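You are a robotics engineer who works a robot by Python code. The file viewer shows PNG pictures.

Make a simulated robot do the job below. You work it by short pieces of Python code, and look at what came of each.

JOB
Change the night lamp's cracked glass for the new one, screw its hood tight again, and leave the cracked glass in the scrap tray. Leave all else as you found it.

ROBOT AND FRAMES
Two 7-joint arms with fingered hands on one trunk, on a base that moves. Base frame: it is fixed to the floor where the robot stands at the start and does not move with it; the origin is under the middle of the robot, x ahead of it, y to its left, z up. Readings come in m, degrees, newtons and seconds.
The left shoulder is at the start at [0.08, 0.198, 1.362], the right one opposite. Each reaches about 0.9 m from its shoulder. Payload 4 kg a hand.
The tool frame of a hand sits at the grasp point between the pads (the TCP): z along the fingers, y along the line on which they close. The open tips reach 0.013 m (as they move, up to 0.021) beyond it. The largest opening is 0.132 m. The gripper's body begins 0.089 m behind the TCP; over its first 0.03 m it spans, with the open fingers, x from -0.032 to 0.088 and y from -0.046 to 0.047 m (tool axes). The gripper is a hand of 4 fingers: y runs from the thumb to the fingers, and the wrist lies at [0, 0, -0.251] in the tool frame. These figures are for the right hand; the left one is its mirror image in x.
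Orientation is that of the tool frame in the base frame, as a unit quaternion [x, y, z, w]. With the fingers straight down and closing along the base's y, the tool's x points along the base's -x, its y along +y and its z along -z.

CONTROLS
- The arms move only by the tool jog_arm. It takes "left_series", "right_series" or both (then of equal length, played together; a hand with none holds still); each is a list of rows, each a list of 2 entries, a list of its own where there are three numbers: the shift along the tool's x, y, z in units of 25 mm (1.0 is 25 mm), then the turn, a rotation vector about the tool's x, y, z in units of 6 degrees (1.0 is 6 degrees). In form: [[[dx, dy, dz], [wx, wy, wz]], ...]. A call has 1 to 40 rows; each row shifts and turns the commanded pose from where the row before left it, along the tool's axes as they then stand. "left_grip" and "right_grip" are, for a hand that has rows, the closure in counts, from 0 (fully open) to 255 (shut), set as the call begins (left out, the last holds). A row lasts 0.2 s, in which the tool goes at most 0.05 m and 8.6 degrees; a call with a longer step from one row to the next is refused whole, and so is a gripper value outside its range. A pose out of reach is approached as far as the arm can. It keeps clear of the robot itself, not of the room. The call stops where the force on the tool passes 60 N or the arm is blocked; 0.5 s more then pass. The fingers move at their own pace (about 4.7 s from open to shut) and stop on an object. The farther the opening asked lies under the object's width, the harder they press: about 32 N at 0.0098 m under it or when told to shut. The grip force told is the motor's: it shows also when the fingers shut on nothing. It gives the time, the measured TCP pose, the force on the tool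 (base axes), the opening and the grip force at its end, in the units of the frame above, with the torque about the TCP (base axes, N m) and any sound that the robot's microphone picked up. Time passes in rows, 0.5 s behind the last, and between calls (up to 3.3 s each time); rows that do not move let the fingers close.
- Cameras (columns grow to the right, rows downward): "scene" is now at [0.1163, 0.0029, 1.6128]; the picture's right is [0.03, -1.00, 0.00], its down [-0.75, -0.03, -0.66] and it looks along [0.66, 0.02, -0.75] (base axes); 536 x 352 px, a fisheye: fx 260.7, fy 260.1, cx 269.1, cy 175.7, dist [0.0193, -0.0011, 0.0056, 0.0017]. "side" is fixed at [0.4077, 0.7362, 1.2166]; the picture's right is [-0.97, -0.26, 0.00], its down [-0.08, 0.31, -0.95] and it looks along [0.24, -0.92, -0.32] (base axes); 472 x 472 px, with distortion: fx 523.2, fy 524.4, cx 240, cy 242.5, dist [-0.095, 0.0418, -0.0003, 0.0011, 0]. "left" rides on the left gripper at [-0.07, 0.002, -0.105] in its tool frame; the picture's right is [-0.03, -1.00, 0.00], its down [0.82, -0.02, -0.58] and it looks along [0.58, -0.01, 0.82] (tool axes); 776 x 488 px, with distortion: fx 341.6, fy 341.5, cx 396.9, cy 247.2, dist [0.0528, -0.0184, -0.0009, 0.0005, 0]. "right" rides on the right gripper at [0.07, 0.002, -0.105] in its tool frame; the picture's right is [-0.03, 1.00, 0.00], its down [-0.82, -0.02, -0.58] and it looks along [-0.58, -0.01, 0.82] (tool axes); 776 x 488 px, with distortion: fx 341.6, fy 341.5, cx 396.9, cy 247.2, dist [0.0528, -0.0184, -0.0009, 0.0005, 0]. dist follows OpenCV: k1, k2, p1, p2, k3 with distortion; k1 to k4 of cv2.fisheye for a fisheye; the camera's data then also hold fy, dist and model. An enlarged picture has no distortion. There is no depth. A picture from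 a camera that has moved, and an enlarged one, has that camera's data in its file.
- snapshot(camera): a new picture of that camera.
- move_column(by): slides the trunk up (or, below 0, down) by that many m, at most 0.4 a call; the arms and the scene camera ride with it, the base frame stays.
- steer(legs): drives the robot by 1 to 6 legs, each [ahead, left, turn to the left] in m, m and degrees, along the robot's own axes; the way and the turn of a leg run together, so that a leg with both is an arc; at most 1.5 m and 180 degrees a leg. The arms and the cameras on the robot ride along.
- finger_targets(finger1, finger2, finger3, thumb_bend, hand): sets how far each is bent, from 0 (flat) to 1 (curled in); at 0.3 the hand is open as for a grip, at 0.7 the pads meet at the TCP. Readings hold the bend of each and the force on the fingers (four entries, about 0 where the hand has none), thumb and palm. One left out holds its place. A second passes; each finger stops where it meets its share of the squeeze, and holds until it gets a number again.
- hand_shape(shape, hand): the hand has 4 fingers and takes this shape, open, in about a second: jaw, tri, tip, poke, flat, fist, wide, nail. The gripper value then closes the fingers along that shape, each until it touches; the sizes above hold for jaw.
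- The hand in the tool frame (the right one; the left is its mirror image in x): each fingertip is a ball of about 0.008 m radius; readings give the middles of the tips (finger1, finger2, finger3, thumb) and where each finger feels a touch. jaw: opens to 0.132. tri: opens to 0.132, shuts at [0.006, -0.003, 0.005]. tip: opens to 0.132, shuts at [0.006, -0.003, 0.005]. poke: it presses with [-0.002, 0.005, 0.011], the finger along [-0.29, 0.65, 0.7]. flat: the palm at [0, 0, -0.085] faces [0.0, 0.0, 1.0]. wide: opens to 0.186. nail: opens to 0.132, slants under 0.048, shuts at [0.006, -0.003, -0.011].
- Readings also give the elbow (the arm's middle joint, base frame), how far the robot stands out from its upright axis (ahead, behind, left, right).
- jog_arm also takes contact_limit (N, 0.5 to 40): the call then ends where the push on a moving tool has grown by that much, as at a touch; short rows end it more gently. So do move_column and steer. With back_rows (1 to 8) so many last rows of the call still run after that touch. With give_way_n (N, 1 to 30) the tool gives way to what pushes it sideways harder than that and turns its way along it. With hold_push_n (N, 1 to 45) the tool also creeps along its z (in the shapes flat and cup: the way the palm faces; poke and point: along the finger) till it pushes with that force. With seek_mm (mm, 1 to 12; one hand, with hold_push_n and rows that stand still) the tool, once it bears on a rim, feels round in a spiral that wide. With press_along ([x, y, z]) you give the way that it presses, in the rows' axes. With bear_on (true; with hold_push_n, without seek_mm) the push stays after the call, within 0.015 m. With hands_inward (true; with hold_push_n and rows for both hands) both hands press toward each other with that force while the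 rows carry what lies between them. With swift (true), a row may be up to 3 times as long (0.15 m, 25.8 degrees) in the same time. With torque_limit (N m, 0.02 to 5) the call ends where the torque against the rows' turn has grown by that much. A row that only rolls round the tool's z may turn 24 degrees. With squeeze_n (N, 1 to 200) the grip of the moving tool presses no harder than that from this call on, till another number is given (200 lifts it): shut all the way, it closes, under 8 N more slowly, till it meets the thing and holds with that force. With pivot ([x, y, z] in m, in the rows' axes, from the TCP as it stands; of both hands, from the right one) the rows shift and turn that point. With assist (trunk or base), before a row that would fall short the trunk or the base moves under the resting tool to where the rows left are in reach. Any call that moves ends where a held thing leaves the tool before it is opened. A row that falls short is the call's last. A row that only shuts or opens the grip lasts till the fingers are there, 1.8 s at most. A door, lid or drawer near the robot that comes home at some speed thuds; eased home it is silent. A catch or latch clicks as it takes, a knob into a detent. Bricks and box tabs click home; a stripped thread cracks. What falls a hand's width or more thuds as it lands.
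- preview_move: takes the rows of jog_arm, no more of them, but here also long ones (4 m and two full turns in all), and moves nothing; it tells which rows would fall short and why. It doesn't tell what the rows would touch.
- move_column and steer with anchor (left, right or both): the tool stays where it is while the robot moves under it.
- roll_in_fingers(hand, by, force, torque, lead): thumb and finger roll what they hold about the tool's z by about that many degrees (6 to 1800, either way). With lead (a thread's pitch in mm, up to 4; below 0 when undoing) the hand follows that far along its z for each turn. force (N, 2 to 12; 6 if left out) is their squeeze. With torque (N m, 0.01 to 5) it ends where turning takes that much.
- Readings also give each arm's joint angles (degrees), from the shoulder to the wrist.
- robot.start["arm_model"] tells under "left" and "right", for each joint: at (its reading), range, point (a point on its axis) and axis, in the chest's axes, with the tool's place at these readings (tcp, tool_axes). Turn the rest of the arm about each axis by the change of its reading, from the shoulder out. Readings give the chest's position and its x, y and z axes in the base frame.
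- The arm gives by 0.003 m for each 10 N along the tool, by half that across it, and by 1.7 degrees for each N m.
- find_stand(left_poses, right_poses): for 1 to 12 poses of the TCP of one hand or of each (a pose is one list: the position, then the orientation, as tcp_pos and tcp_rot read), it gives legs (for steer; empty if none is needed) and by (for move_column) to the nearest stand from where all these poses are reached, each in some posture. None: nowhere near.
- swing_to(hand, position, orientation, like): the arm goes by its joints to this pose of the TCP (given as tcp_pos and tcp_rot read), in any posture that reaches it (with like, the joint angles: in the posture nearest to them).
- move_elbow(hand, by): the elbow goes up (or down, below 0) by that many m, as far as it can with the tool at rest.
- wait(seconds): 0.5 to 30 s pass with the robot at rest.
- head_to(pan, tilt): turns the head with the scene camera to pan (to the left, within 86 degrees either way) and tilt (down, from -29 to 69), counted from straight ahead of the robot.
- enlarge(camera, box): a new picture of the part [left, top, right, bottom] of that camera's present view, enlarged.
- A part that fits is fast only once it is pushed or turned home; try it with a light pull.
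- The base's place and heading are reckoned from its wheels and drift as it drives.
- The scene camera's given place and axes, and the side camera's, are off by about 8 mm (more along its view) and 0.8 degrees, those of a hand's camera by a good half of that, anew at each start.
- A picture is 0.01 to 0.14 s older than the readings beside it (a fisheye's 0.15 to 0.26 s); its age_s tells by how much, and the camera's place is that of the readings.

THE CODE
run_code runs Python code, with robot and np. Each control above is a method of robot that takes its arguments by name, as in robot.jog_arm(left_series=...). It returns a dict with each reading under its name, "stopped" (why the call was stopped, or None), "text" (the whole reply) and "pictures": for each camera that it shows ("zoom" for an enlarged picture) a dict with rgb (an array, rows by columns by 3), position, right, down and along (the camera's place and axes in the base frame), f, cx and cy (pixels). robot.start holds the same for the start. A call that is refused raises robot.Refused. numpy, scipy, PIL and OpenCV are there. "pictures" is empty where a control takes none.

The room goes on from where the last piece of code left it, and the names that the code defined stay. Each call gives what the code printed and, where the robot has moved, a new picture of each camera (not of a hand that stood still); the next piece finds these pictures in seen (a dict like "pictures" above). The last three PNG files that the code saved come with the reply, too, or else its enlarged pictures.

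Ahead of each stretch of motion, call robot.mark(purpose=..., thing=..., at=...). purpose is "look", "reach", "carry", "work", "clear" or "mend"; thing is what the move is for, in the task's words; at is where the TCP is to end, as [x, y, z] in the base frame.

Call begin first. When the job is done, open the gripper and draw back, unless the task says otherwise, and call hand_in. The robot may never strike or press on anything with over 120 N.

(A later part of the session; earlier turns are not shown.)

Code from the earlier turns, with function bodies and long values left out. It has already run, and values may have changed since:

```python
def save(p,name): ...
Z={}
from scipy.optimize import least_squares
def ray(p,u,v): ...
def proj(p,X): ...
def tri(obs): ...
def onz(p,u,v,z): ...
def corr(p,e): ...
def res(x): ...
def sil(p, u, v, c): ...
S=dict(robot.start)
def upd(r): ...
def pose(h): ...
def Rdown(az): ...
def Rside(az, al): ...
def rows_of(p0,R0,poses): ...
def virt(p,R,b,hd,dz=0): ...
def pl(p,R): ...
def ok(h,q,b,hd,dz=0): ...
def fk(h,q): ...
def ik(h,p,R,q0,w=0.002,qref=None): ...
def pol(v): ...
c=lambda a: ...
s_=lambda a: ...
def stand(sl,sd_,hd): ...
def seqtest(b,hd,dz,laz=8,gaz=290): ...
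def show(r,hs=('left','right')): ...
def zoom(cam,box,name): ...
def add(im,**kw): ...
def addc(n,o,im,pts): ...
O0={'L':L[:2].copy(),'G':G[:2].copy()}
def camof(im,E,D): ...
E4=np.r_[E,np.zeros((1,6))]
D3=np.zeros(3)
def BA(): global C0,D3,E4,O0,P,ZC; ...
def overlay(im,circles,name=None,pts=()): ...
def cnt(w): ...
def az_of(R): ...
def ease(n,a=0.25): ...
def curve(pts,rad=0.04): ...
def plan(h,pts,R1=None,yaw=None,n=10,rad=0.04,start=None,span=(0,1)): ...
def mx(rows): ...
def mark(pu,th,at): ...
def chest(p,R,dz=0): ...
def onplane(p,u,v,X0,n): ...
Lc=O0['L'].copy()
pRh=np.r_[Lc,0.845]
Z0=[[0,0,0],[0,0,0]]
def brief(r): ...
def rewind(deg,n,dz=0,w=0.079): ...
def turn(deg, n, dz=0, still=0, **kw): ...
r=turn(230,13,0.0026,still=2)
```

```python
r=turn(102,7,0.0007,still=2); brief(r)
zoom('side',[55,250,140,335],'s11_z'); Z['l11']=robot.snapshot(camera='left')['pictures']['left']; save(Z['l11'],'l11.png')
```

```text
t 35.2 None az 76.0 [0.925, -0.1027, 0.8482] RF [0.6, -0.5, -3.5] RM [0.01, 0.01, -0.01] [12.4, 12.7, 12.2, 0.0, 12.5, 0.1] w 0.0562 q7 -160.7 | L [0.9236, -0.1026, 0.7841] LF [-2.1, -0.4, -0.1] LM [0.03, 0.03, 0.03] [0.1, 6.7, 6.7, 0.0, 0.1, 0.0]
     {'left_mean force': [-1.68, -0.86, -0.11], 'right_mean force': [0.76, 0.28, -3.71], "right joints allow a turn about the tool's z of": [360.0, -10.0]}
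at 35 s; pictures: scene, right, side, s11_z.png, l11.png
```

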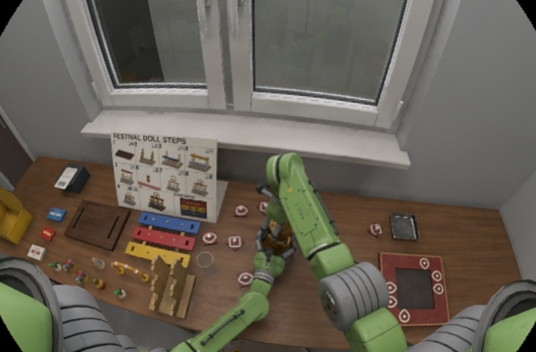

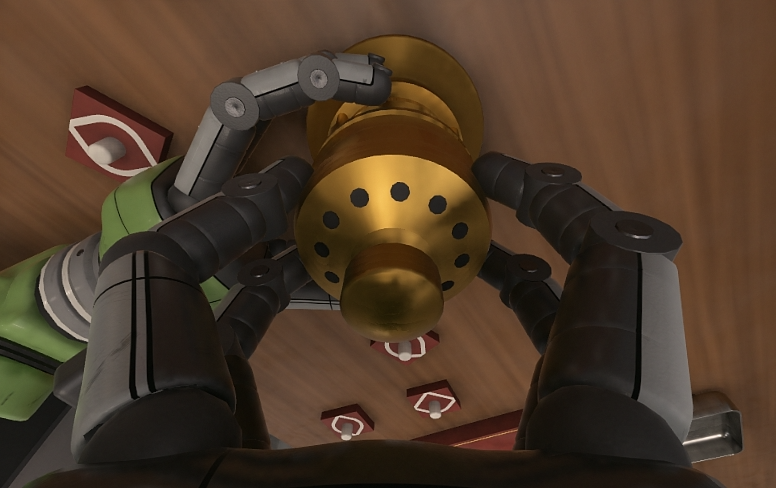

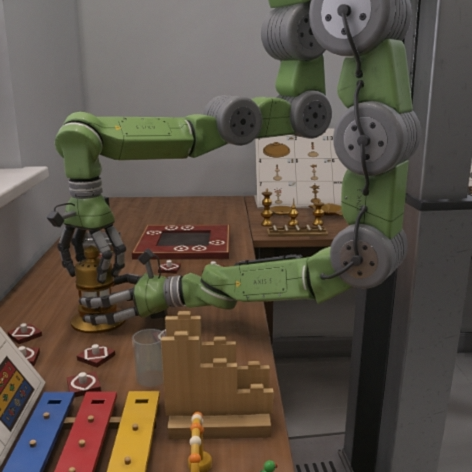

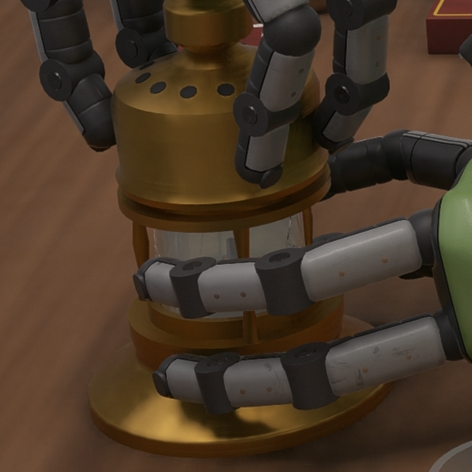

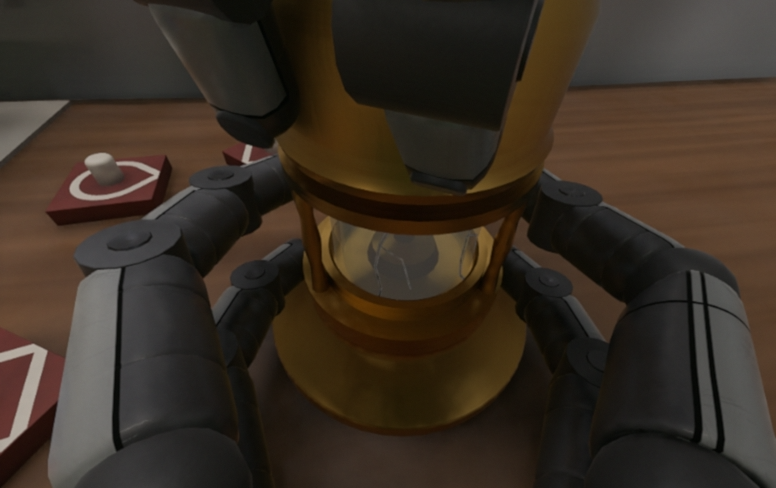

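```python
r=robot.jog_arm(right_series=[[[0,0,-0.0008/0.025],[0,0,0]]]*4,contact_limit=2.5); brief(r)
zoom('side',[55,250,140,335],'s12_z'); Z['l12']=robot.snapshot(camera='left')['pictures']['left']; save(Z['l12'],'l12.png')
```

```text
t 36.4 stopped in row 3 (right hand): the force on the tool changed by as much as was asked; the commanded pose now lies on the row's line, as far along as the tool got az 75.9 [0.9253, -0.1028, 0.848] RF [-0.3, 0.0, -3.6] RM [0.02, 0.0, 0.0] [12.3, 12.7, 12.5, 0.1, 12.9, 0.0] w 0.0562 q7 -160.5 | L [0.9237, -0.1028, 0.7842] LF [0.3, -0.3, -0.3] LM [-0.06, 0.02, -0.02] [0.0, 6.6, 6.9, 0.0, 0.2, 0.0]
     {"right joints allow a turn about the tool's z of": [360.0, -10.0], 'stopped in row 3 (right hand)': "the force on the tool changed by as much as was asked; the commanded pose now lies on the row's line, as far along as the tool got"}
at 36 s; pictures: scene, side, s12_z.png, l12.png
```

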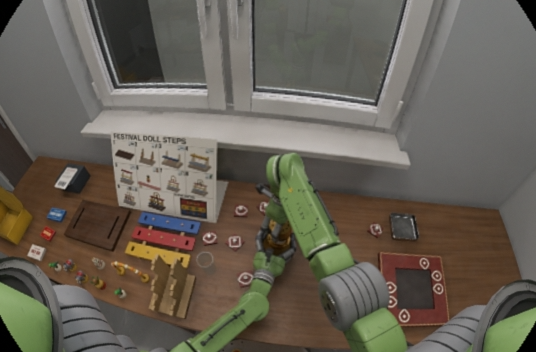

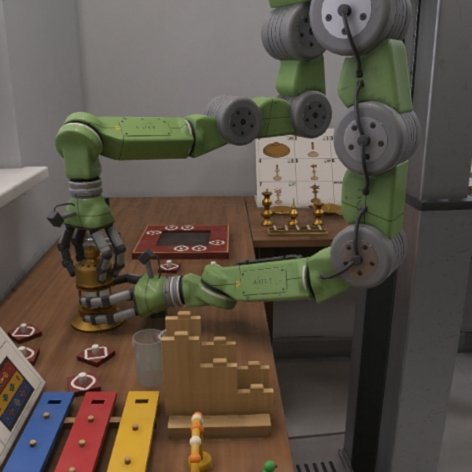

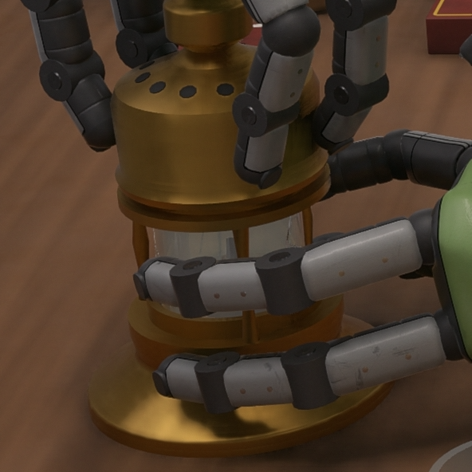

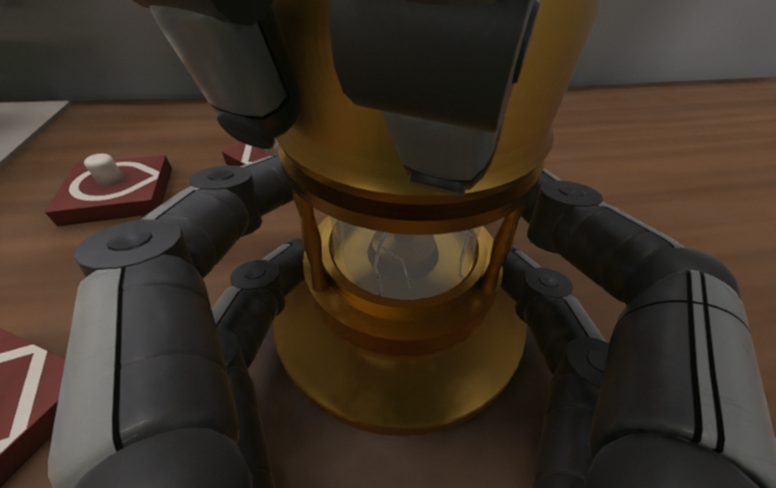

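```python
mark('work',"unscrew the night lamp's hood",pRh+[0,0,0.005])
r=rewind(-332,17,0.0); brief(r)
assert r['stopped'] is None
r=robot.jog_arm(right_series=[Z0],right_grip=255,squeeze_n=14); brief(r)
r=turn(250,14,0.0027,still=2); brief(r)
zoom('side',[55,250,140,335],'s13_z'); Z['l13']=robot.snapshot(camera='left')['pictures']['left']; save(Z['l13'],'l13.png')
```

```text
t 41.5 None az 103.6 [0.9256, -0.1037, 0.8488] RF [0.4, 0.6, 0.3] RM [-0.04, 0.01, -0.04] [0.1, 0.0, 0.0, 0.0, 0.1, 0.1] w 0.0785 q7 152.7 | L [0.9236, -0.1028, 0.7842] LF [-0.2, -0.1, 0.1] LM [-0.03, -0.01, -0.01] [0.0, 6.8, 7.0, 0.0, 0.1, 0.0]
     {"right joints allow a turn about the tool's z of": [20.0, -340.0]}
t 42.9 None az 103.9 [0.9251, -0.1035, 0.8485] RF [0.4, 0.3, 0.2] RM [0.01, -0.02, 0.02] [11.3, 11.5, 10.7, 0.1, 11.0, 0.0] w 0.0563 q7 152.5 | L [0.9236, -0.1028, 0.7842] LF [0.4, -1.1, -0.6] LM [0.0, -0.01, 0.0] [0.1, 6.7, 7.1, 0.1, 0.0, 0.0]
     {'left_mean force': [0.37, -0.39, 0.04], 'right_mean force': [-0.01, 0.01, 0.1], "right joints allow a turn about the tool's z of": [20.0, -340.0]}
t 46.5 None az -6.0 [0.9248, -0.1044, 0.8501] RF [0.8, 0.4, -1.3] RM [0.03, -0.02, 0.01] [12.5, 12.5, 12.1, 0.1, 12.5, 0.0] w 0.0565 q7 -83.0 | L [0.9236, -0.1027, 0.7842] LF [-0.7, -0.1, 0.1] LM [-0.02, -0.01, -0.01] [0.1, 6.9, 6.6, 0.0, 0.0, 0.0]
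     {'left_mean force': [-0.42, 0.08, 0.2], 'right_mean force': [0.71, 0.15, -1.33], "right joints allow a turn about the tool's z of": [270.0, -90.0]}
at 46 s; pictures: scene, right, side, s13_z.png, l13.png
```

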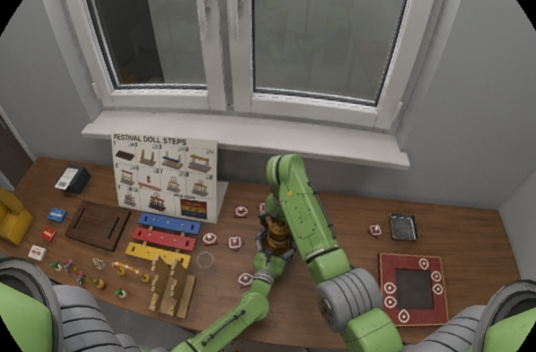

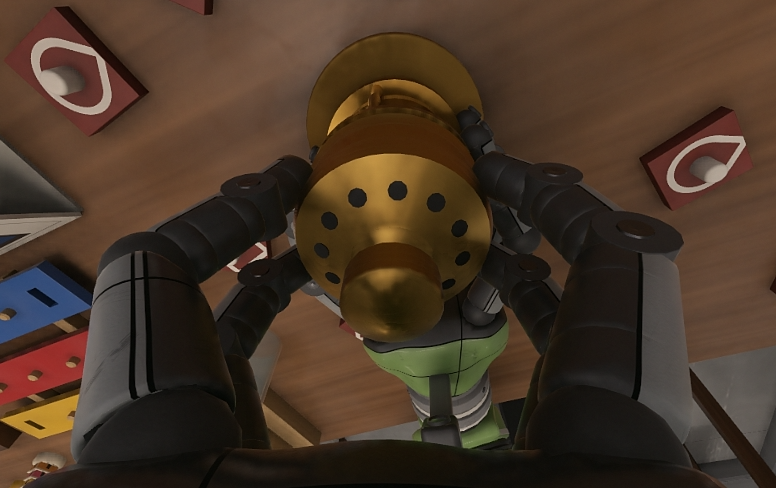

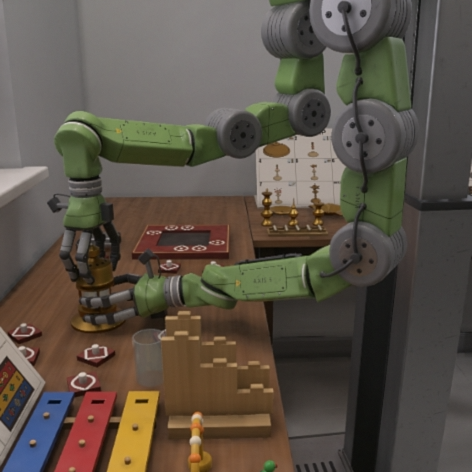

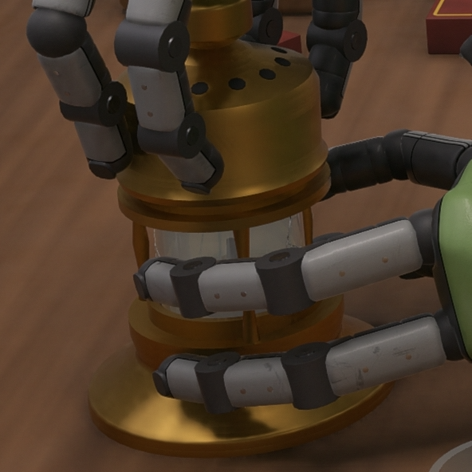

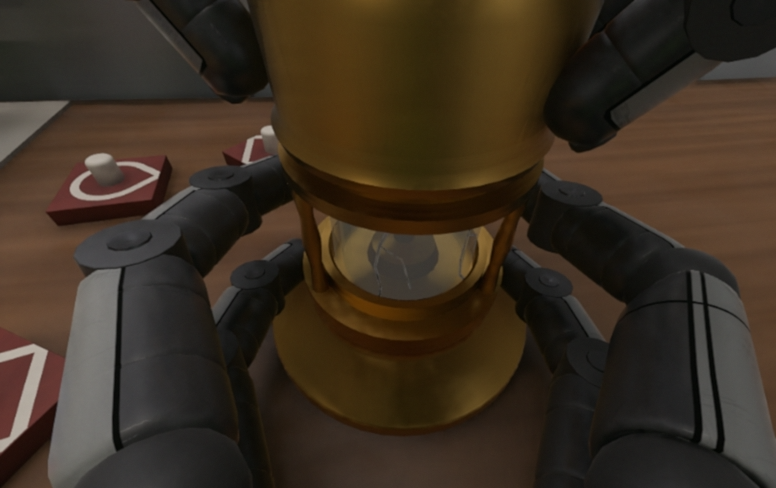

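```python
Z['r13']=seen['right']; S13=dict(S)
H=np.array([1.0,-0.245,0.763])
mark('carry',"night lamp's hood",H)
r=robot.jog_arm(right_series=[[[0,0,-d/0.025],[0,0,0]] for d in (0.001,0.0015,0.0025,0.004,0.005,0.005,0.005,0.005,0.005,0.005)],contact_limit=3); brief(r)
zoom('side',[45,225,150,330],'s14_z'); Z['l14']=robot.snapshot(camera='left')['pictures']['left']; save(Z['l14'],'l14.png')
```

```text
t 47.6 stopped in row 3 (right hand): the force on the tool changed by as much as was asked; the commanded pose now lies on the row's line, as far along as the tool got az -6.1 [0.9248, -0.1043, 0.8501] RF [0.2, -0.8, -1.6] RM [0.0, -0.05, 0.02] [13.0, 13.3, 12.8, 0.0, 12.7, 0.0] w 0.0565 q7 -82.9 | L [0.9236, -0.1027, 0.7842] LF [0.1, 0.0, 0.3] LM [-0.02, 0.03, 0.06] [0.1, 6.8, 6.6, 0.0, 0.1, 0.0]
     {"right joints allow a turn about the tool's z of": [270.0, -90.0], 'stopped in row 3 (right hand)': "the force on the tool changed by as much as was asked; the commanded pose now lies on the row's line, as far along as the tool got"}
at 48 s; pictures: scene, side, s14_z.png, l14.png
```

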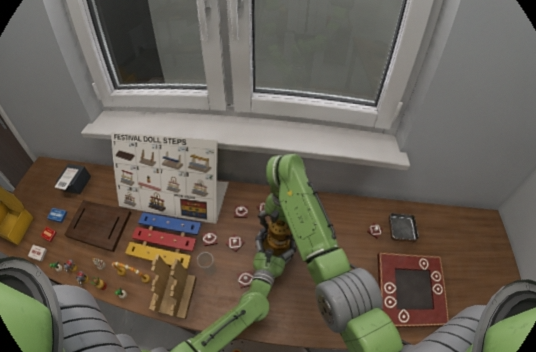

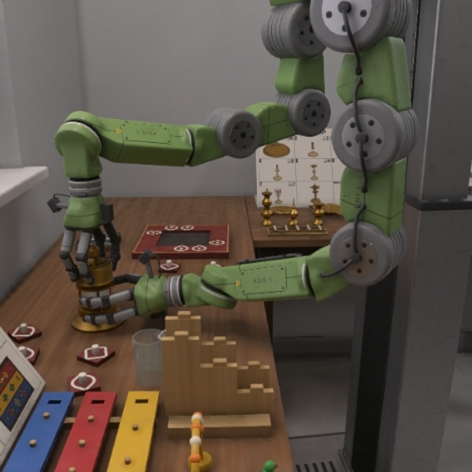

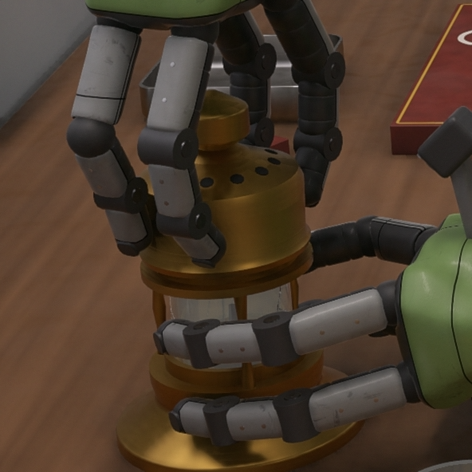

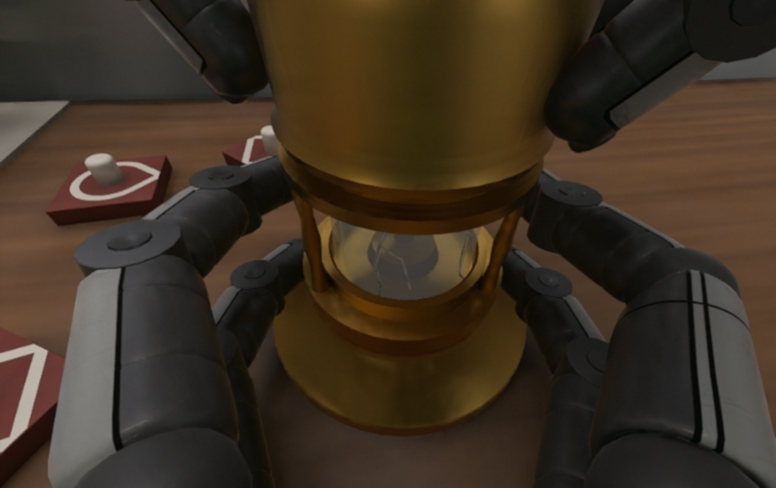

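```python
mark('work',"unscrew the night lamp's hood",pRh+[0,0,0.006])
r=turn(83,6,0.0005,still=1,hold_push_n=3,press_along=[0,0,-1]); brief(r)
zoom('side',[55,250,140,335],'s15_z'); Z['l15']=robot.snapshot(camera='left')['pictures']['left']; save(Z['l15'],'l15.png')
```

```text
t 49.5 None az 76.7 [0.9253, -0.1048, 0.8501] RF [-0.2, -0.3, -3.8] RM [0.0, 0.02, 0.01] [12.8, 13.1, 13.4, 0.0, 12.6, 0.1] w 0.0565 q7 -162.4 | L [0.9236, -0.1027, 0.7842] LF [-0.5, 1.3, -0.1] LM [0.0, 0.03, -0.05] [0.1, 6.9, 6.6, 0.1, 0.0, 0.0]
     {"right joints allow a turn about the tool's z of": [360.0, -10.0]}
at 49 s; pictures: scene, right, side, s15_z.png, l15.png
```

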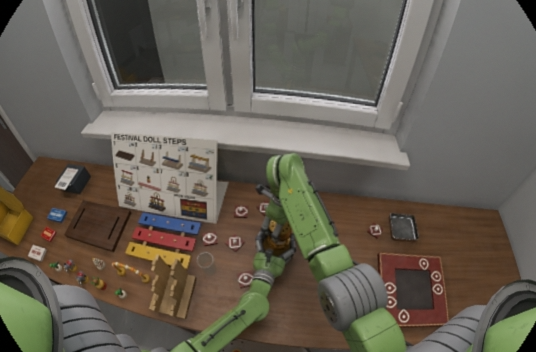

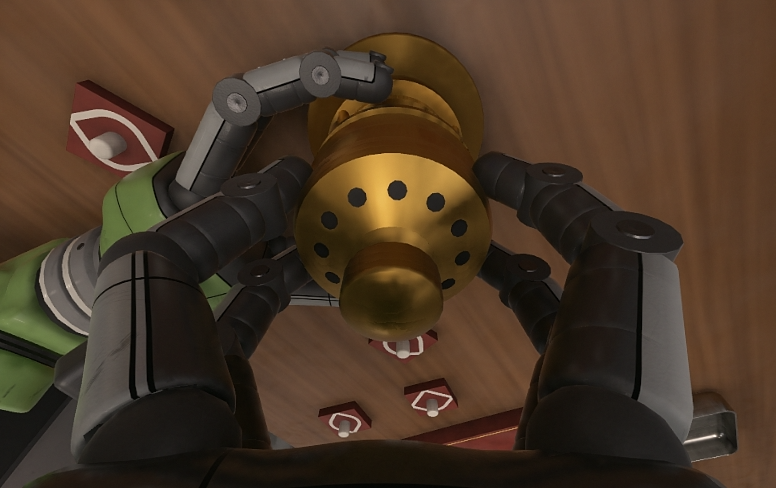

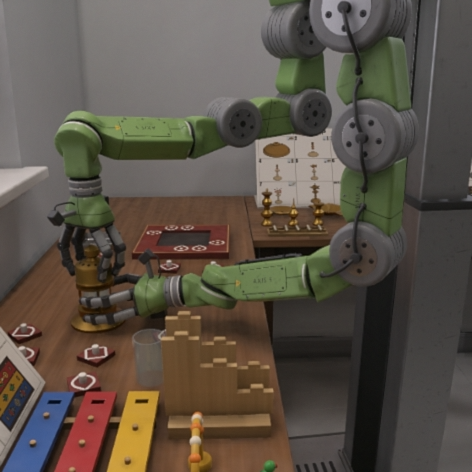

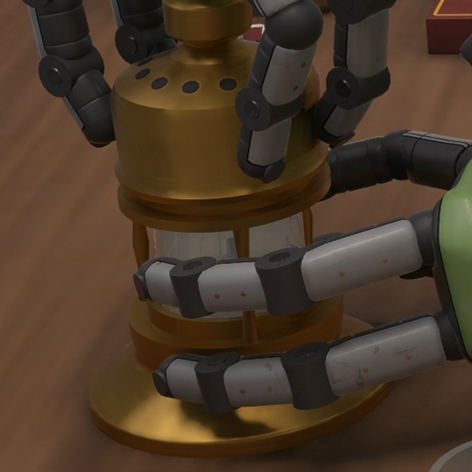

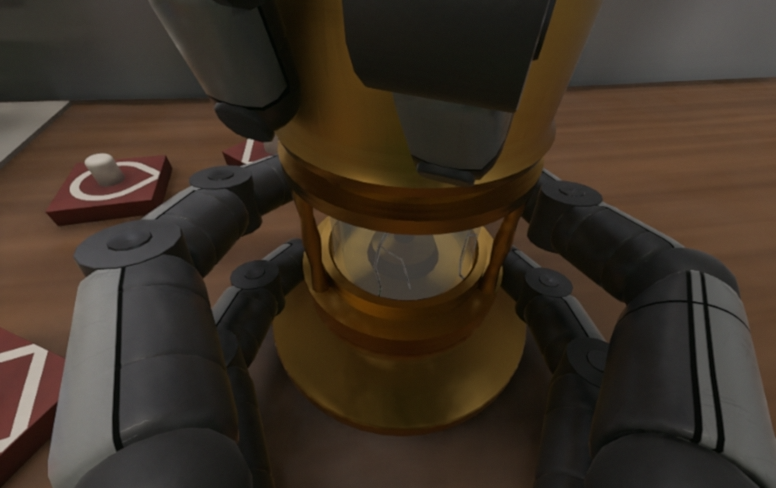

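```python
mark('work',"unscrew the night lamp's hood",pRh+[0,0,0.008])
r=rewind(-333,17,0.0); brief(r)
assert r['stopped'] is None
r=robot.jog_arm(right_series=[Z0],right_grip=255,squeeze_n=14); brief(r)
S16=dict(S)
r=turn(150,9,0.0009,hold_push_n=3,press_along=[0,0,-1]); brief(r)
zoom('side',[55,250,140,335],'s16_z'); Z['l16']=robot.snapshot(camera='left')['pictures']['left']; save(Z['l16'],'l16.png')
```

```text
t 54.3 None az 103.6 [0.9263, -0.1042, 0.8525] RF [-0.2, 0.9, 0.2] RM [-0.02, -0.01, -0.01] [0.0, 0.0, 0.1, 0.0, 0.0, 0.1] w 0.0782 q7 150.8 | L [0.9236, -0.1027, 0.7842] LF [-0.3, 0.5, -0.4] LM [-0.05, 0.01, 0.02] [0.0, 6.9, 6.7, 0.0, 0.1, 0.0]
     {"right joints allow a turn about the tool's z of": [20.0, -340.0]}
t 55.8 None az 103.6 [0.9262, -0.1042, 0.852] RF [-0.8, 0.3, 0.6] RM [0.02, 0.01, -0.03] [11.7, 11.4, 11.1, 0.1, 11.8, 0.1] w 0.0571 q7 150.6 | L [0.9236, -0.1027, 0.7842] LF [-1.0, 0.3, -0.1] LM [-0.03, 0.08, 0.03] [0.0, 6.9, 6.8, 0.1, 0.0, 0.0]
     {'left_mean force': [-0.1, 0.11, -0.27], 'right_mean force': [-0.07, 0.05, 0.24], "right joints allow a turn about the tool's z of": [20.0, -340.0]}
t 58.1 None az -106.1 [0.9255, -0.1037, 0.8541] RF [0.5, 1.5, -2.6] RM [0.01, -0.04, -0.03] [12.6, 12.2, 12.3, 0.0, 12.0, 0.1] w 0.0568 q7 8.6 | L [0.9223, -0.1023, 0.784] LF [0.2, -1.1, 0.3] LM [-0.02, 0.04, 0.01] [0.0, 6.5, 7.1, 0.1, 0.0, 0.1]
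     {"right joints allow a turn about the tool's z of": [180.0, -190.0]}
at 58 s; pictures: scene, right, side, s16_z.png, l16.png
```

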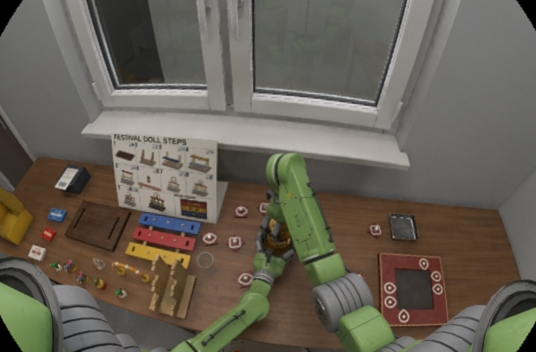

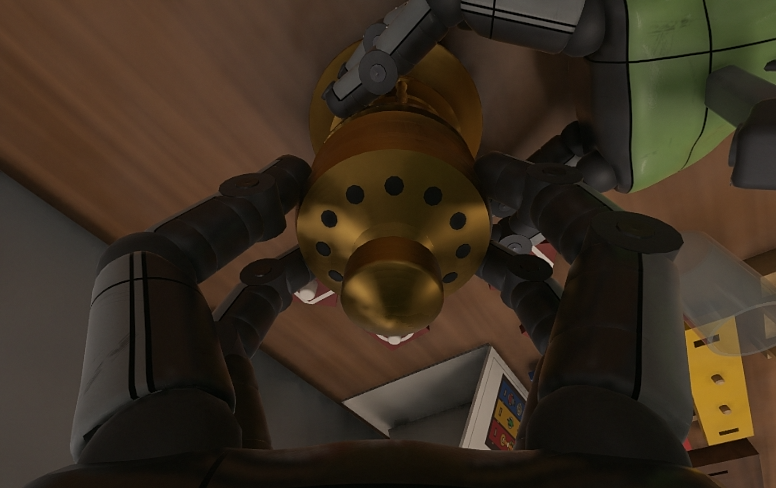

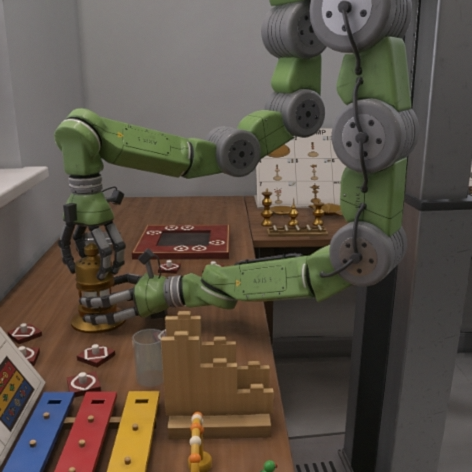

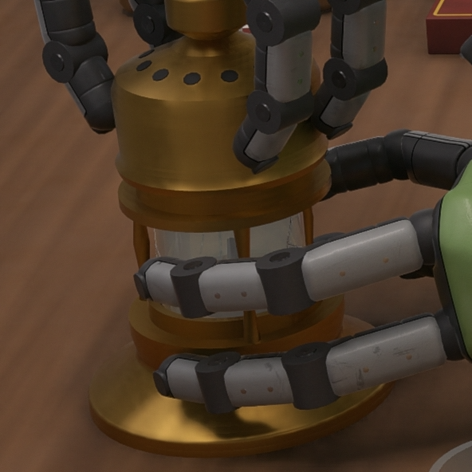

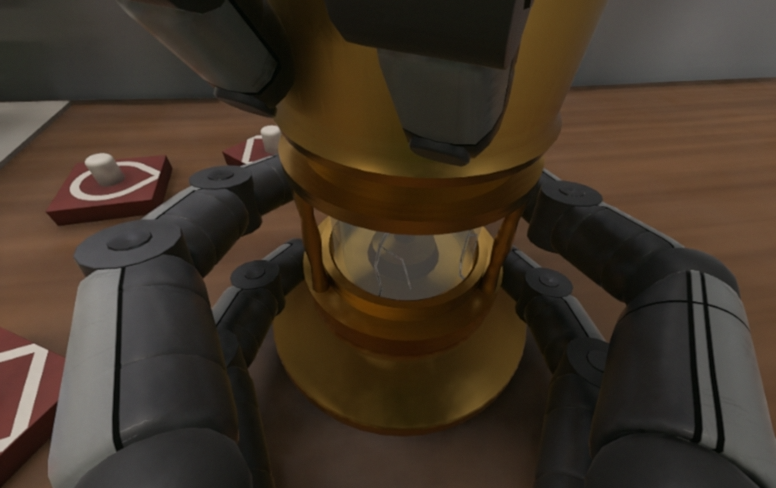

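```python
Z['r16']=seen['right']; S16b=dict(S)
mark('carry',"night lamp's hood",H)
r=robot.jog_arm(right_series=[[[0,0,-d/0.025],[0,0,-3/6]] for d in (0.001,0.0015,0.0025,0.004,0.005,0.005,0.005,0.005,0.005,0.003)],contact_limit=3); brief(r)
zoom('side',[45,225,150,330],'s17_z'); Z['l17']=robot.snapshot(camera='left')['pictures']['left']; save(Z['l17'],'l17.png')
```

```text
t 60.5 None az -76.0 [0.9248, -0.1047, 0.8913] RF [0.7, -0.5, -1.9] RM [-0.02, -0.02, 0.0] [13.1, 11.9, 11.9, 0.0, 12.3, 0.0] w 0.0568 q7 -24.6 | L [0.9223, -0.1024, 0.784] LF [0.0, -1.0, -0.5] LM [-0.01, 0.0, -0.01] [0.0, 6.5, 6.9, 0.0, 0.0, 0.1]
     {"right joints allow a turn about the tool's z of": [210.0, -160.0]}
at 61 s; pictures: scene, right, side, s17_z.png, l17.png
```

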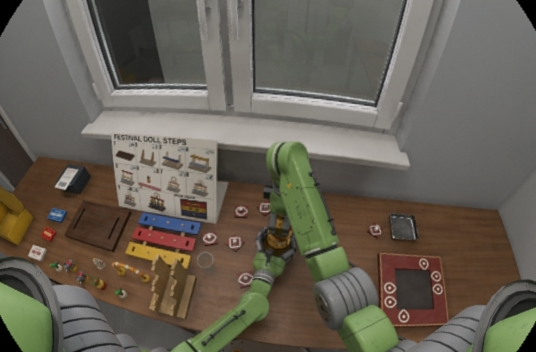

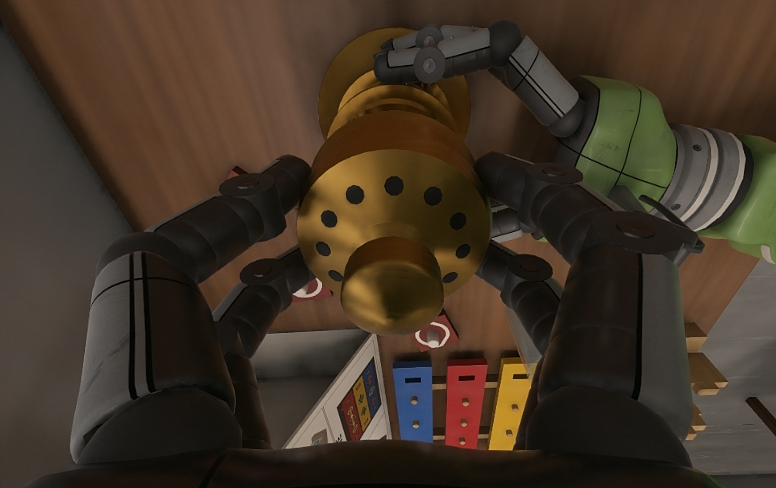

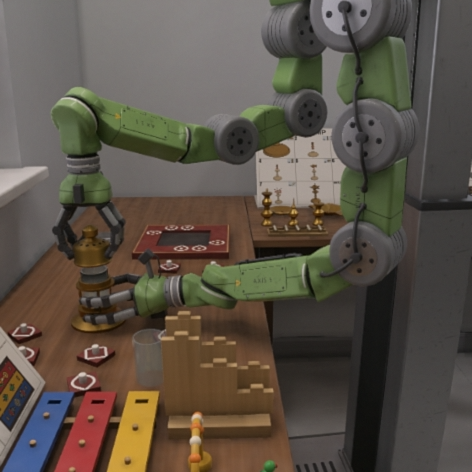

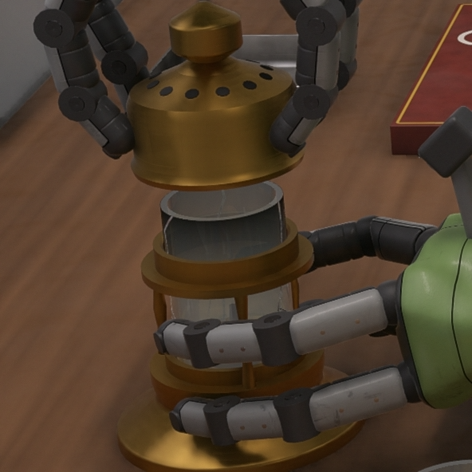

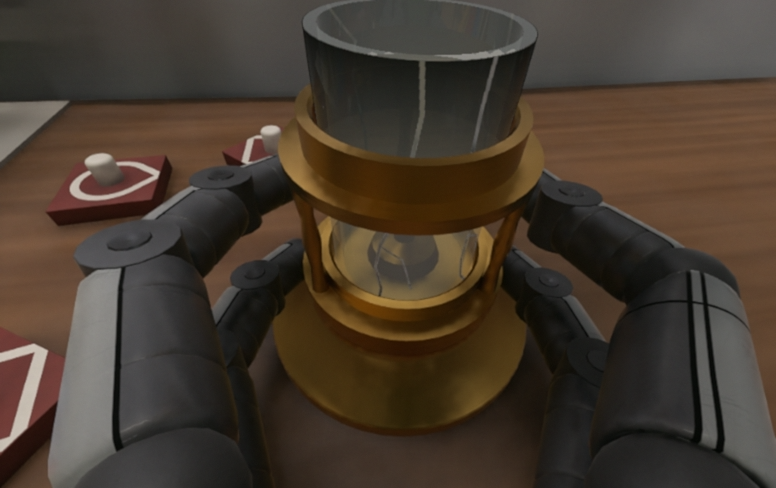

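```python
def fitc(ob,c0,r=None,z=None,c=None,r0=0.03,z0=0.83):
    def un(x): return (x[:2] if c is None else np.array(c)),(x[2] if r is None else r),(x[3] if z is None else z)
    def f(x):
        cc,rr,zz=un(x); out=[]
        for im,pts in ob:
            p=camof(im,E4,D3)
            for a,b in pts:
                oo,d=ray(p,a,b); t=(zz-oo[2])/d[2]; e=(oo+t*d)[:2]-cc; n_=np.linalg.norm(e)
                out.append((n_-rr)/np.sqrt(1+((e/n_)@d[:2]/d[2])**2)*1000)
        return np.r_[out,1e-3*(x-x0)]
    x0=np.r_[c0[:2],r0,z0]; s=least_squares(f,x0); cc,rr,zz=un(s.x)
    return np.round(cc,4),round(float(rr),4),round(float(zz),4),round(float(np.sqrt(np.mean(s.fun[:-4]**2))),2)
gl=[('l17',[(302,27),(538,37),(420,61),(350,52),(490,57),(340,2),(500,9)]),('s17_z',[(160,204),(284,196),(224,220),(262,183)])]
print('glass top',fitc(gl,Lc),fitc(gl[:1],Lc,r=0.0259))
nk=[('l17',[(295,108),(534,118),(414,168),(340,152),(490,155)]),('s17_z',[(153,243),(300,232),(228,264)])]
print('neck top',fitc(nk,Lc))
rg=[('l17',[(278,148),(543,158),(410,222),(320,198),(500,203)]),('s17_z',[(141,264),(313,252),(230,289)])]
print('ring top',fitc(rg,Lc),fitc(rg[:1],Lc,r=0.0368))
print('hood rim',fitc([('s17_z',[(131,166),(304,155),(220,191),(170,188),(270,180)])],Lc,c=S['right_tcp_pos'][:2]))
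print('foot',fitc([('l17',[(273,315),(527,322),(400,427),(315,395),(485,398)])],Lc,r=0.0544),fitc([('l3',[(271,318),(526,324),(398,432),(315,398),(485,400)])],Lc,r=0.0544))
zoom('left',[260,0,560,240],'l17_z')
```

```text
glass top (array([ 0.9251, -0.1069]), 0.0275, 0.8416, 5.48) (array([ 0.8087, -0.111 ]), 0.0259, 0.8693, 0.0)
neck top (array([ 0.9266, -0.1061]), 0.0311, 0.8309, 0.45)
ring top (array([ 0.9269, -0.1056]), 0.0368, 0.8213, 0.32) (array([ 0.9272, -0.1056]), 0.0368, 0.8213, 0.33)
hood rim (array([ 0.9248, -0.1047]), 0.1166, 0.819, 7.34)
foot (array([ 0.8887, -0.1064]), 0.0544, 0.8693, 0.0) (array([ 0.8907, -0.1066]), 0.0544, 0.8693, 0.0)
at 61 s; pictures: l17_z.png
```

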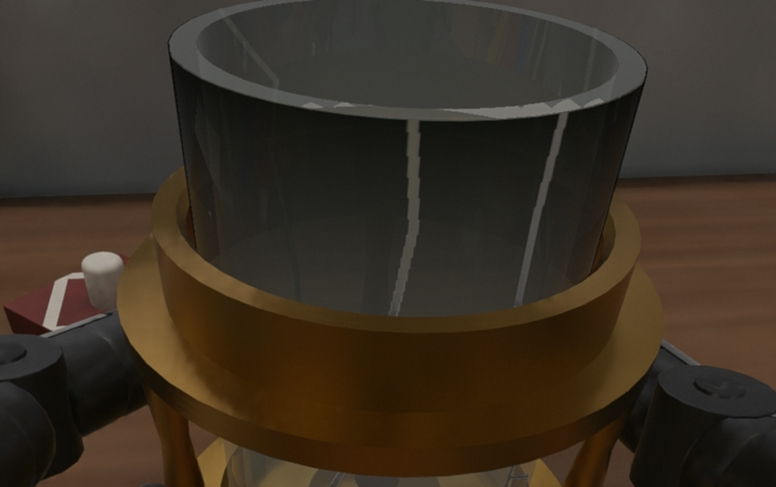

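```python
def fitc(ob,c0,r=None,z=None,c=None,r0=0.03,z0=0.83):
    def un(x): return (x[:2] if c is None else np.array(c)),(x[2] if r is None else r),(x[3] if z is None else z)
    an=np.linspace(0,2*np.pi,721); cams={im:camof(im,E4,D3) for im,_ in ob}
    def f(x):
        cc,rr,zz=un(x); out=[]
        for im,pts in ob:
            uv=proj(cams[im],np.stack([cc[0]+rr*np.cos(an),cc[1]+rr*np.sin(an),zz+0*an],1))
            for q in pts:
                i=np.argmin(np.linalg.norm(uv[:-1]-q,axis=1)); t=uv[i+1]-uv[i]; t/=np.linalg.norm(t); e=np.array(q)-uv[i]; out.append(t[0]*e[1]-t[1]*e[0])
        return np.r_[out,1e-1*(x-x0)]
    x0=np.r_[c0[:2],r0,z0]; s=least_squares(f,x0,diff_step=1e-5); cc,rr,zz=un(s.x)
    return np.round(cc,4),round(float(rr),4),round(float(zz),4),round(float(np.sqrt(np.mean(s.fun[:-4]**2))),2)
gl=[('l17_z',[(167,47),(647,70),(420,122),(250,102),(570,111),(230,8),(570,20)])]
gt=fitc(gl,Lc,r=0.0259,z0=0.849); print('glass top',gt)
print('neck out',fitc([('l17_z',[(151,215),(640,240),(400,333),(220,293),(560,313),(180,170)])],Lc,r=0.0311,z0=0.831))
print('neck in',fitc([('l17_z',[(175,215),(615,238),(400,316),(230,280),(560,295)])],Lc,z=0.831))
hr=fitc([('s17_z',[(131,166),(304,155),(220,191),(170,188),(270,180)])],Lc,c=S['right_tcp_pos'][:2],r0=0.037,z0=0.865); print('hood rim',hr)
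print('foot',fitc([('l17',[(273,315),(527,322),(400,427),(315,395),(485,398)])],Lc,r=0.0544,z0=0.745),fitc([('l3',[(271,318),(526,324),(398,432),(315,398),(485,400)])],Lc,r=0.0544,z0=0.745))
p,R=pose('right'); off=p[2]-hr[2]; print('off',off)
assert hr[2]-gt[2]>0.008 and 0.02<off<0.03
H=np.array([1.0,-0.245,0.7405+off])
rows=plan('right',[p+[0.004,-0.008,0.008],np.r_[H[:2],p[2]+0.005],H+[0,0,0.008]],Rdown(300),n=13,rad=[0.01,0.06]); print(mx(rows))
r=robot.jog_arm(right_series=rows); brief(r)
assert r['stopped'] is None
r=robot.jog_arm(right_series=[[[0,0,0.002/0.025],[0,0,0]]]*7,contact_limit=2.5); brief(r)
```

```text
glass top (array([ 0.926, -0.106]), 0.0259, 0.8491, 1.62)
neck out (array([ 0.9277, -0.1059]), 0.0311, 0.8307, 0.49)
neck in (array([ 0.927 , -0.1059]), 0.028, 0.831, 1.21)
hood rim (array([ 0.9248, -0.1047]), 0.0368, 0.8677, 1.78)
foot (array([ 0.9274, -0.1059]), 0.0544, 0.7465, 1.16) (array([ 0.9285, -0.1058]), 0.0544, 0.746, 1.95)
off 0.023599999999999954
(0.0247, 1.5)
t 63.4 None az -60.3 [1.0002, -0.2448, 0.7739] RF [-1.2, 0.0, -1.5] RM [0.0, 0.0, 0.03] [13.0, 11.8, 11.7, 0.1, 12.0, 0.0] w 0.0568 q7 -45.2 | L [0.9224, -0.1025, 0.784] LF [-1.6, 0.8, 1.3] LM [-0.04, 0.02, 0.0] [0.1, 7.1, 6.3, 0.0, 0.1, 0.0]
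     {"right joints allow a turn about the tool's z of": [220.0, -130.0]}
t 65.2 stopped in row 6 (right hand): the force on the tool changed by as much as was asked; the commanded pose now lies on the row's line, as far along as the tool got az -60.3 [1.0, -0.245, 0.7634] RF [-0.8, 0.0, 0.0] RM [-0.03, 0.05, 0.03] [13.3, 12.2, 12.9, 0.1, 12.9, 0.1] w 0.0569 q7 -44.1 | L [0.9223, -0.1025, 0.784] LF [-0.3, -0.2, 0.4] LM [-0.05, 0.01, -0.02] [0.0, 7.0, 6.6, 0.0, 0.0, 0.0]
     {"right joints allow a turn about the tool's z of": [220.0, -130.0], 'stopped in row 6 (right hand)': "the force on the tool changed by as much as was asked; the commanded pose now lies on the row's line, as far along as the tool got"}
at 65 s; pictures: scene, right, side
```

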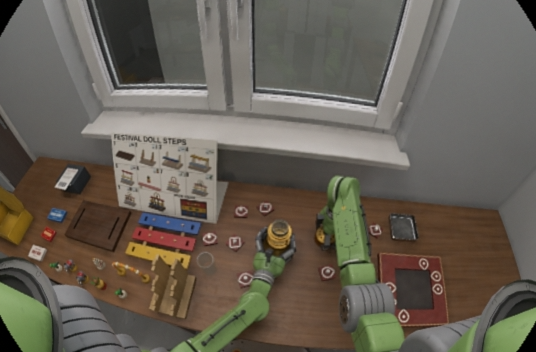

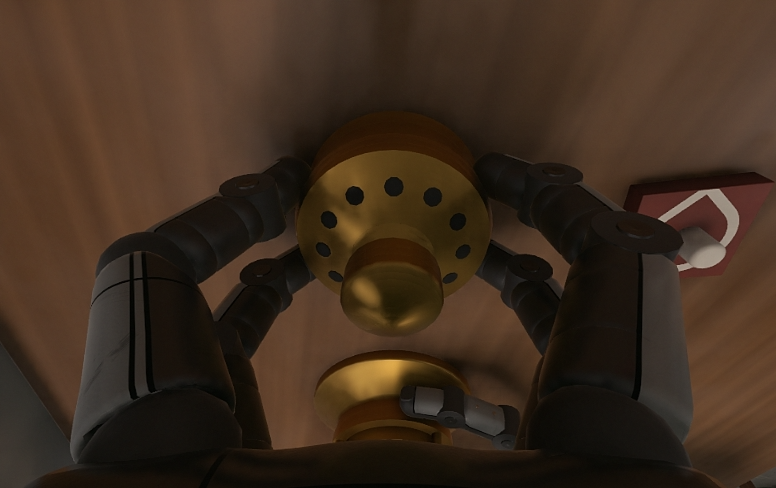

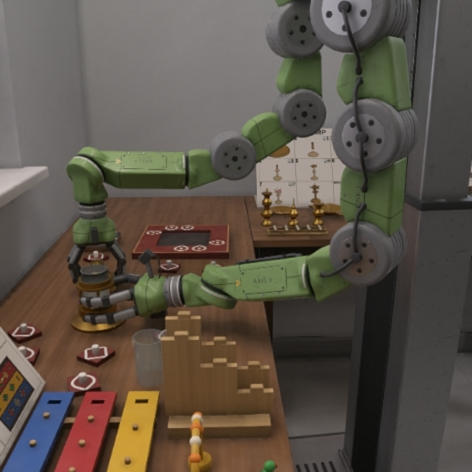

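```python
Hset=pose('right')[0].copy(); Z['r18']=seen['right']
LR=np.array([0.9254,-0.1040])
mark('reach','cracked glass',[0.9248,-0.1042,0.8468])
p,R=pose('right')
rows=[Z0]+plan('right',[np.r_[p[:2],0.895],[0.9248,-0.1042,0.895],[0.9248,-0.1042,0.875]],Rdown(300),n=12,rad=[0.06,0.02]); print(mx(rows))
r=robot.jog_arm(right_series=rows,right_grip=cnt(0.079)); brief(r)
zoom('right',[280,20,510,200],'r19_z');
```

```text
(0.0285, 0.03)
t 69.1 None az -59.8 [0.925, -0.1035, 0.8748] RF [0.3, 0.4, 0.0] RM [-0.02, -0.03, 0.01] [0.1, 0.0, 0.0, 0.0, 0.0, 0.0] w 0.0774 q7 -38.3 | L [0.9223, -0.1024, 0.7841] LF [-0.5, -0.6, 0.1] LM [-0.08, 0.02, 0.02] [0.1, 6.7, 6.9, 0.1, 0.0, 0.1]
     {"right joints allow a turn about the tool's z of": [230.0, -150.0]}
at 69 s; pictures: scene, right, side, r19_z.png
```

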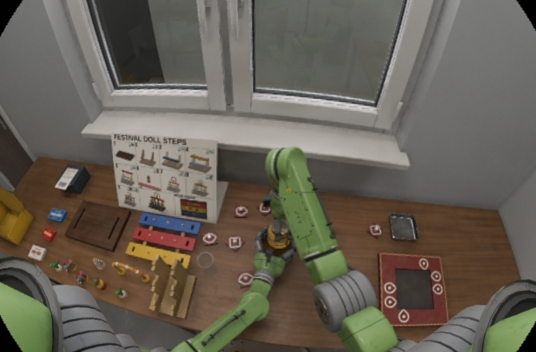

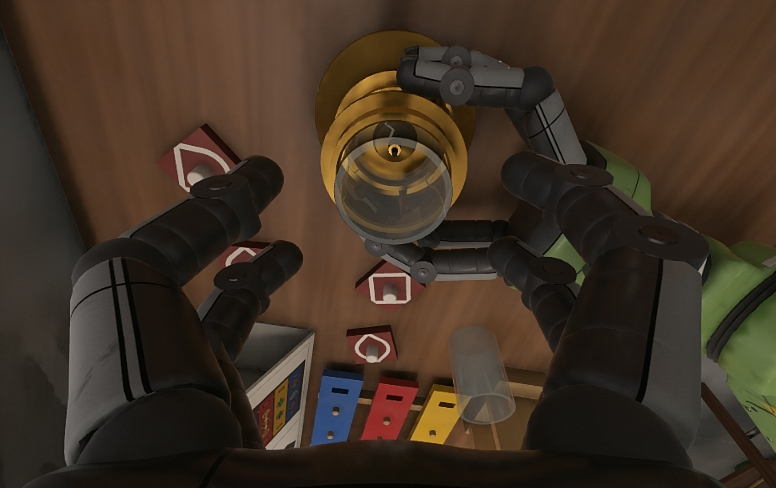

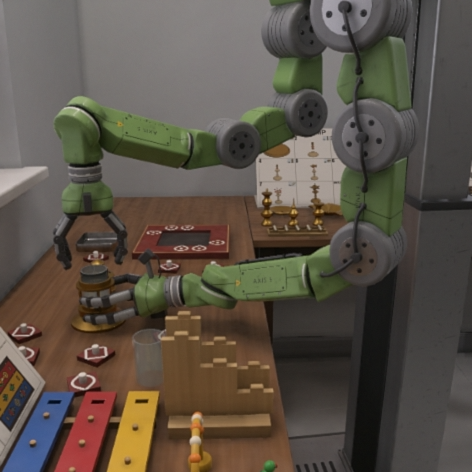

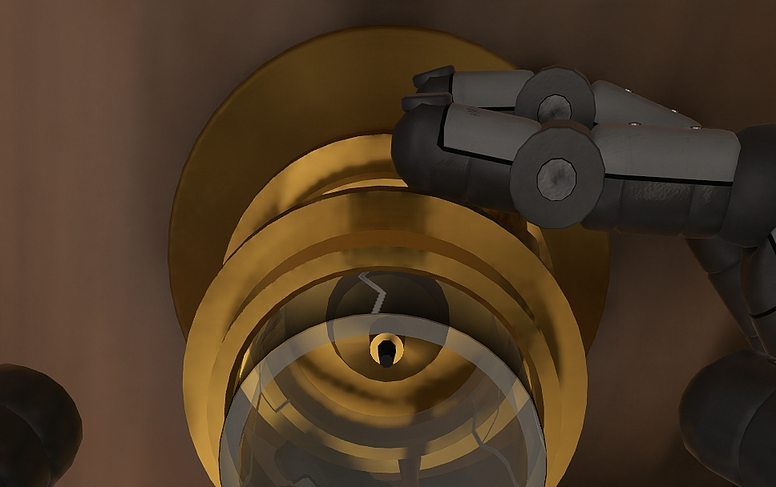

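```python
Z['r19']=seen['right']; S19=dict(S)
g=fitc([('r19',[(333,190),(453,190),(393,138),(392,244),(350,228),(436,228)]),('r19_z',[(385,313),(265,360),(505,362)])],Lc,r=0.0259,z0=0.849); print(g)
print('ring',fitc([('r19_z',[(183,385),(588,385),(385,194),(240,250),(533,253)])],Lc,r=0.0368,z0=0.821))
print('neck in',fitc([('r19_z',[(385,268),(260,328),(510,328),(224,410),(545,410)])],Lc,z=0.831))
print('new glass',fitc([('r19',[(458,409),(516,409),(488,393),(487,424)])],O0['G'],r=0.0259,z=0.8155))
tg=np.array([0.9248,-0.1042,0.8468]); assert np.linalg.norm(g[0]-tg[:2])<0.002 and abs(g[2]-0.849)<0.0015
r=robot.jog_arm(right_series=plan('right',[tg],n=6),right_grip=cnt(0.056)); brief(r)
assert r['stopped'] is None and max(r['right_finger forces'])<0.6
r=robot.jog_arm(right_series=[Z0],right_grip=255,squeeze_n=5); brief(r); print(r['right_fingertips'],r.get('right_touch'))
Z['l20']=robot.snapshot(camera='left')['pictures']['left']; save(Z['l20'],'l20.png'); zoom('side',[55,240,140,325],'s20_z');
```

```text
(array([ 0.9227, -0.1039]), 0.0259, 0.8518, 0.75)
ring (array([ 0.9226, -0.1032]), 0.0368, 0.8238, 0.63)
neck in (array([ 0.9219, -0.1019]), 0.0283, 0.831, 1.42)
new glass (array([0.7362, 0.0633]), 0.0259, 0.8155, 0.26)
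Traceback (most recent call last):
  File "code44", line 7, in <module>
    tg=np.array([0.9248,-0.1042,0.8468]); assert np.linalg.norm(g[0]-tg[:2])<0.002 and abs(g[2]-0.849)<0.0015
                                                 ^^^^^^^^^^^^^^^^^^^^^^^^^^^^^^^^^^^^^^^^^^^^^^^^^^^^^^^^^^^^
AssertionError
at 69 s; pictures: none, as the robot has not moved
```

```python
tg=np.array([0.9242,-0.1040,0.8483])
r=robot.jog_arm(right_series=plan('right',[tg],n=6),right_grip=cnt(0.056)); brief(r); print(r['right_fingertips'])
Z['l20']=robot.snapshot(camera='left')['pictures']['left']; save(Z['l20'],'l20.png'); zoom('side',[55,240,140,325],'s20_z');
```

```text
t 70.6 None az -59.8 [0.9236, -0.1046, 0.8494] RF [-0.2, -0.5, -0.4] RM [0.01, -0.01, -0.03] [0.0, 0.1, 0.0, 0.0, 0.0, 0.1] w 0.0558 q7 -35.0 | L [0.9223, -0.1024, 0.784] LF [0.9, -0.2, -0.3] LM [-0.04, 0.0, 0.01] [0.0, 6.7, 7.0, 0.0, 0.0, 0.0]
     {"right joints allow a turn about the tool's z of": [220.0, -150.0]}
[[0.0181, 0.0359, 0.0047], [-0.0178, 0.0349, 0.0042], [-0.0184, -0.0357, 0.0049], [0.0176, -0.0359, 0.0049]]
at 71 s; pictures: scene, right, side, l20.png, s20_z.png
```

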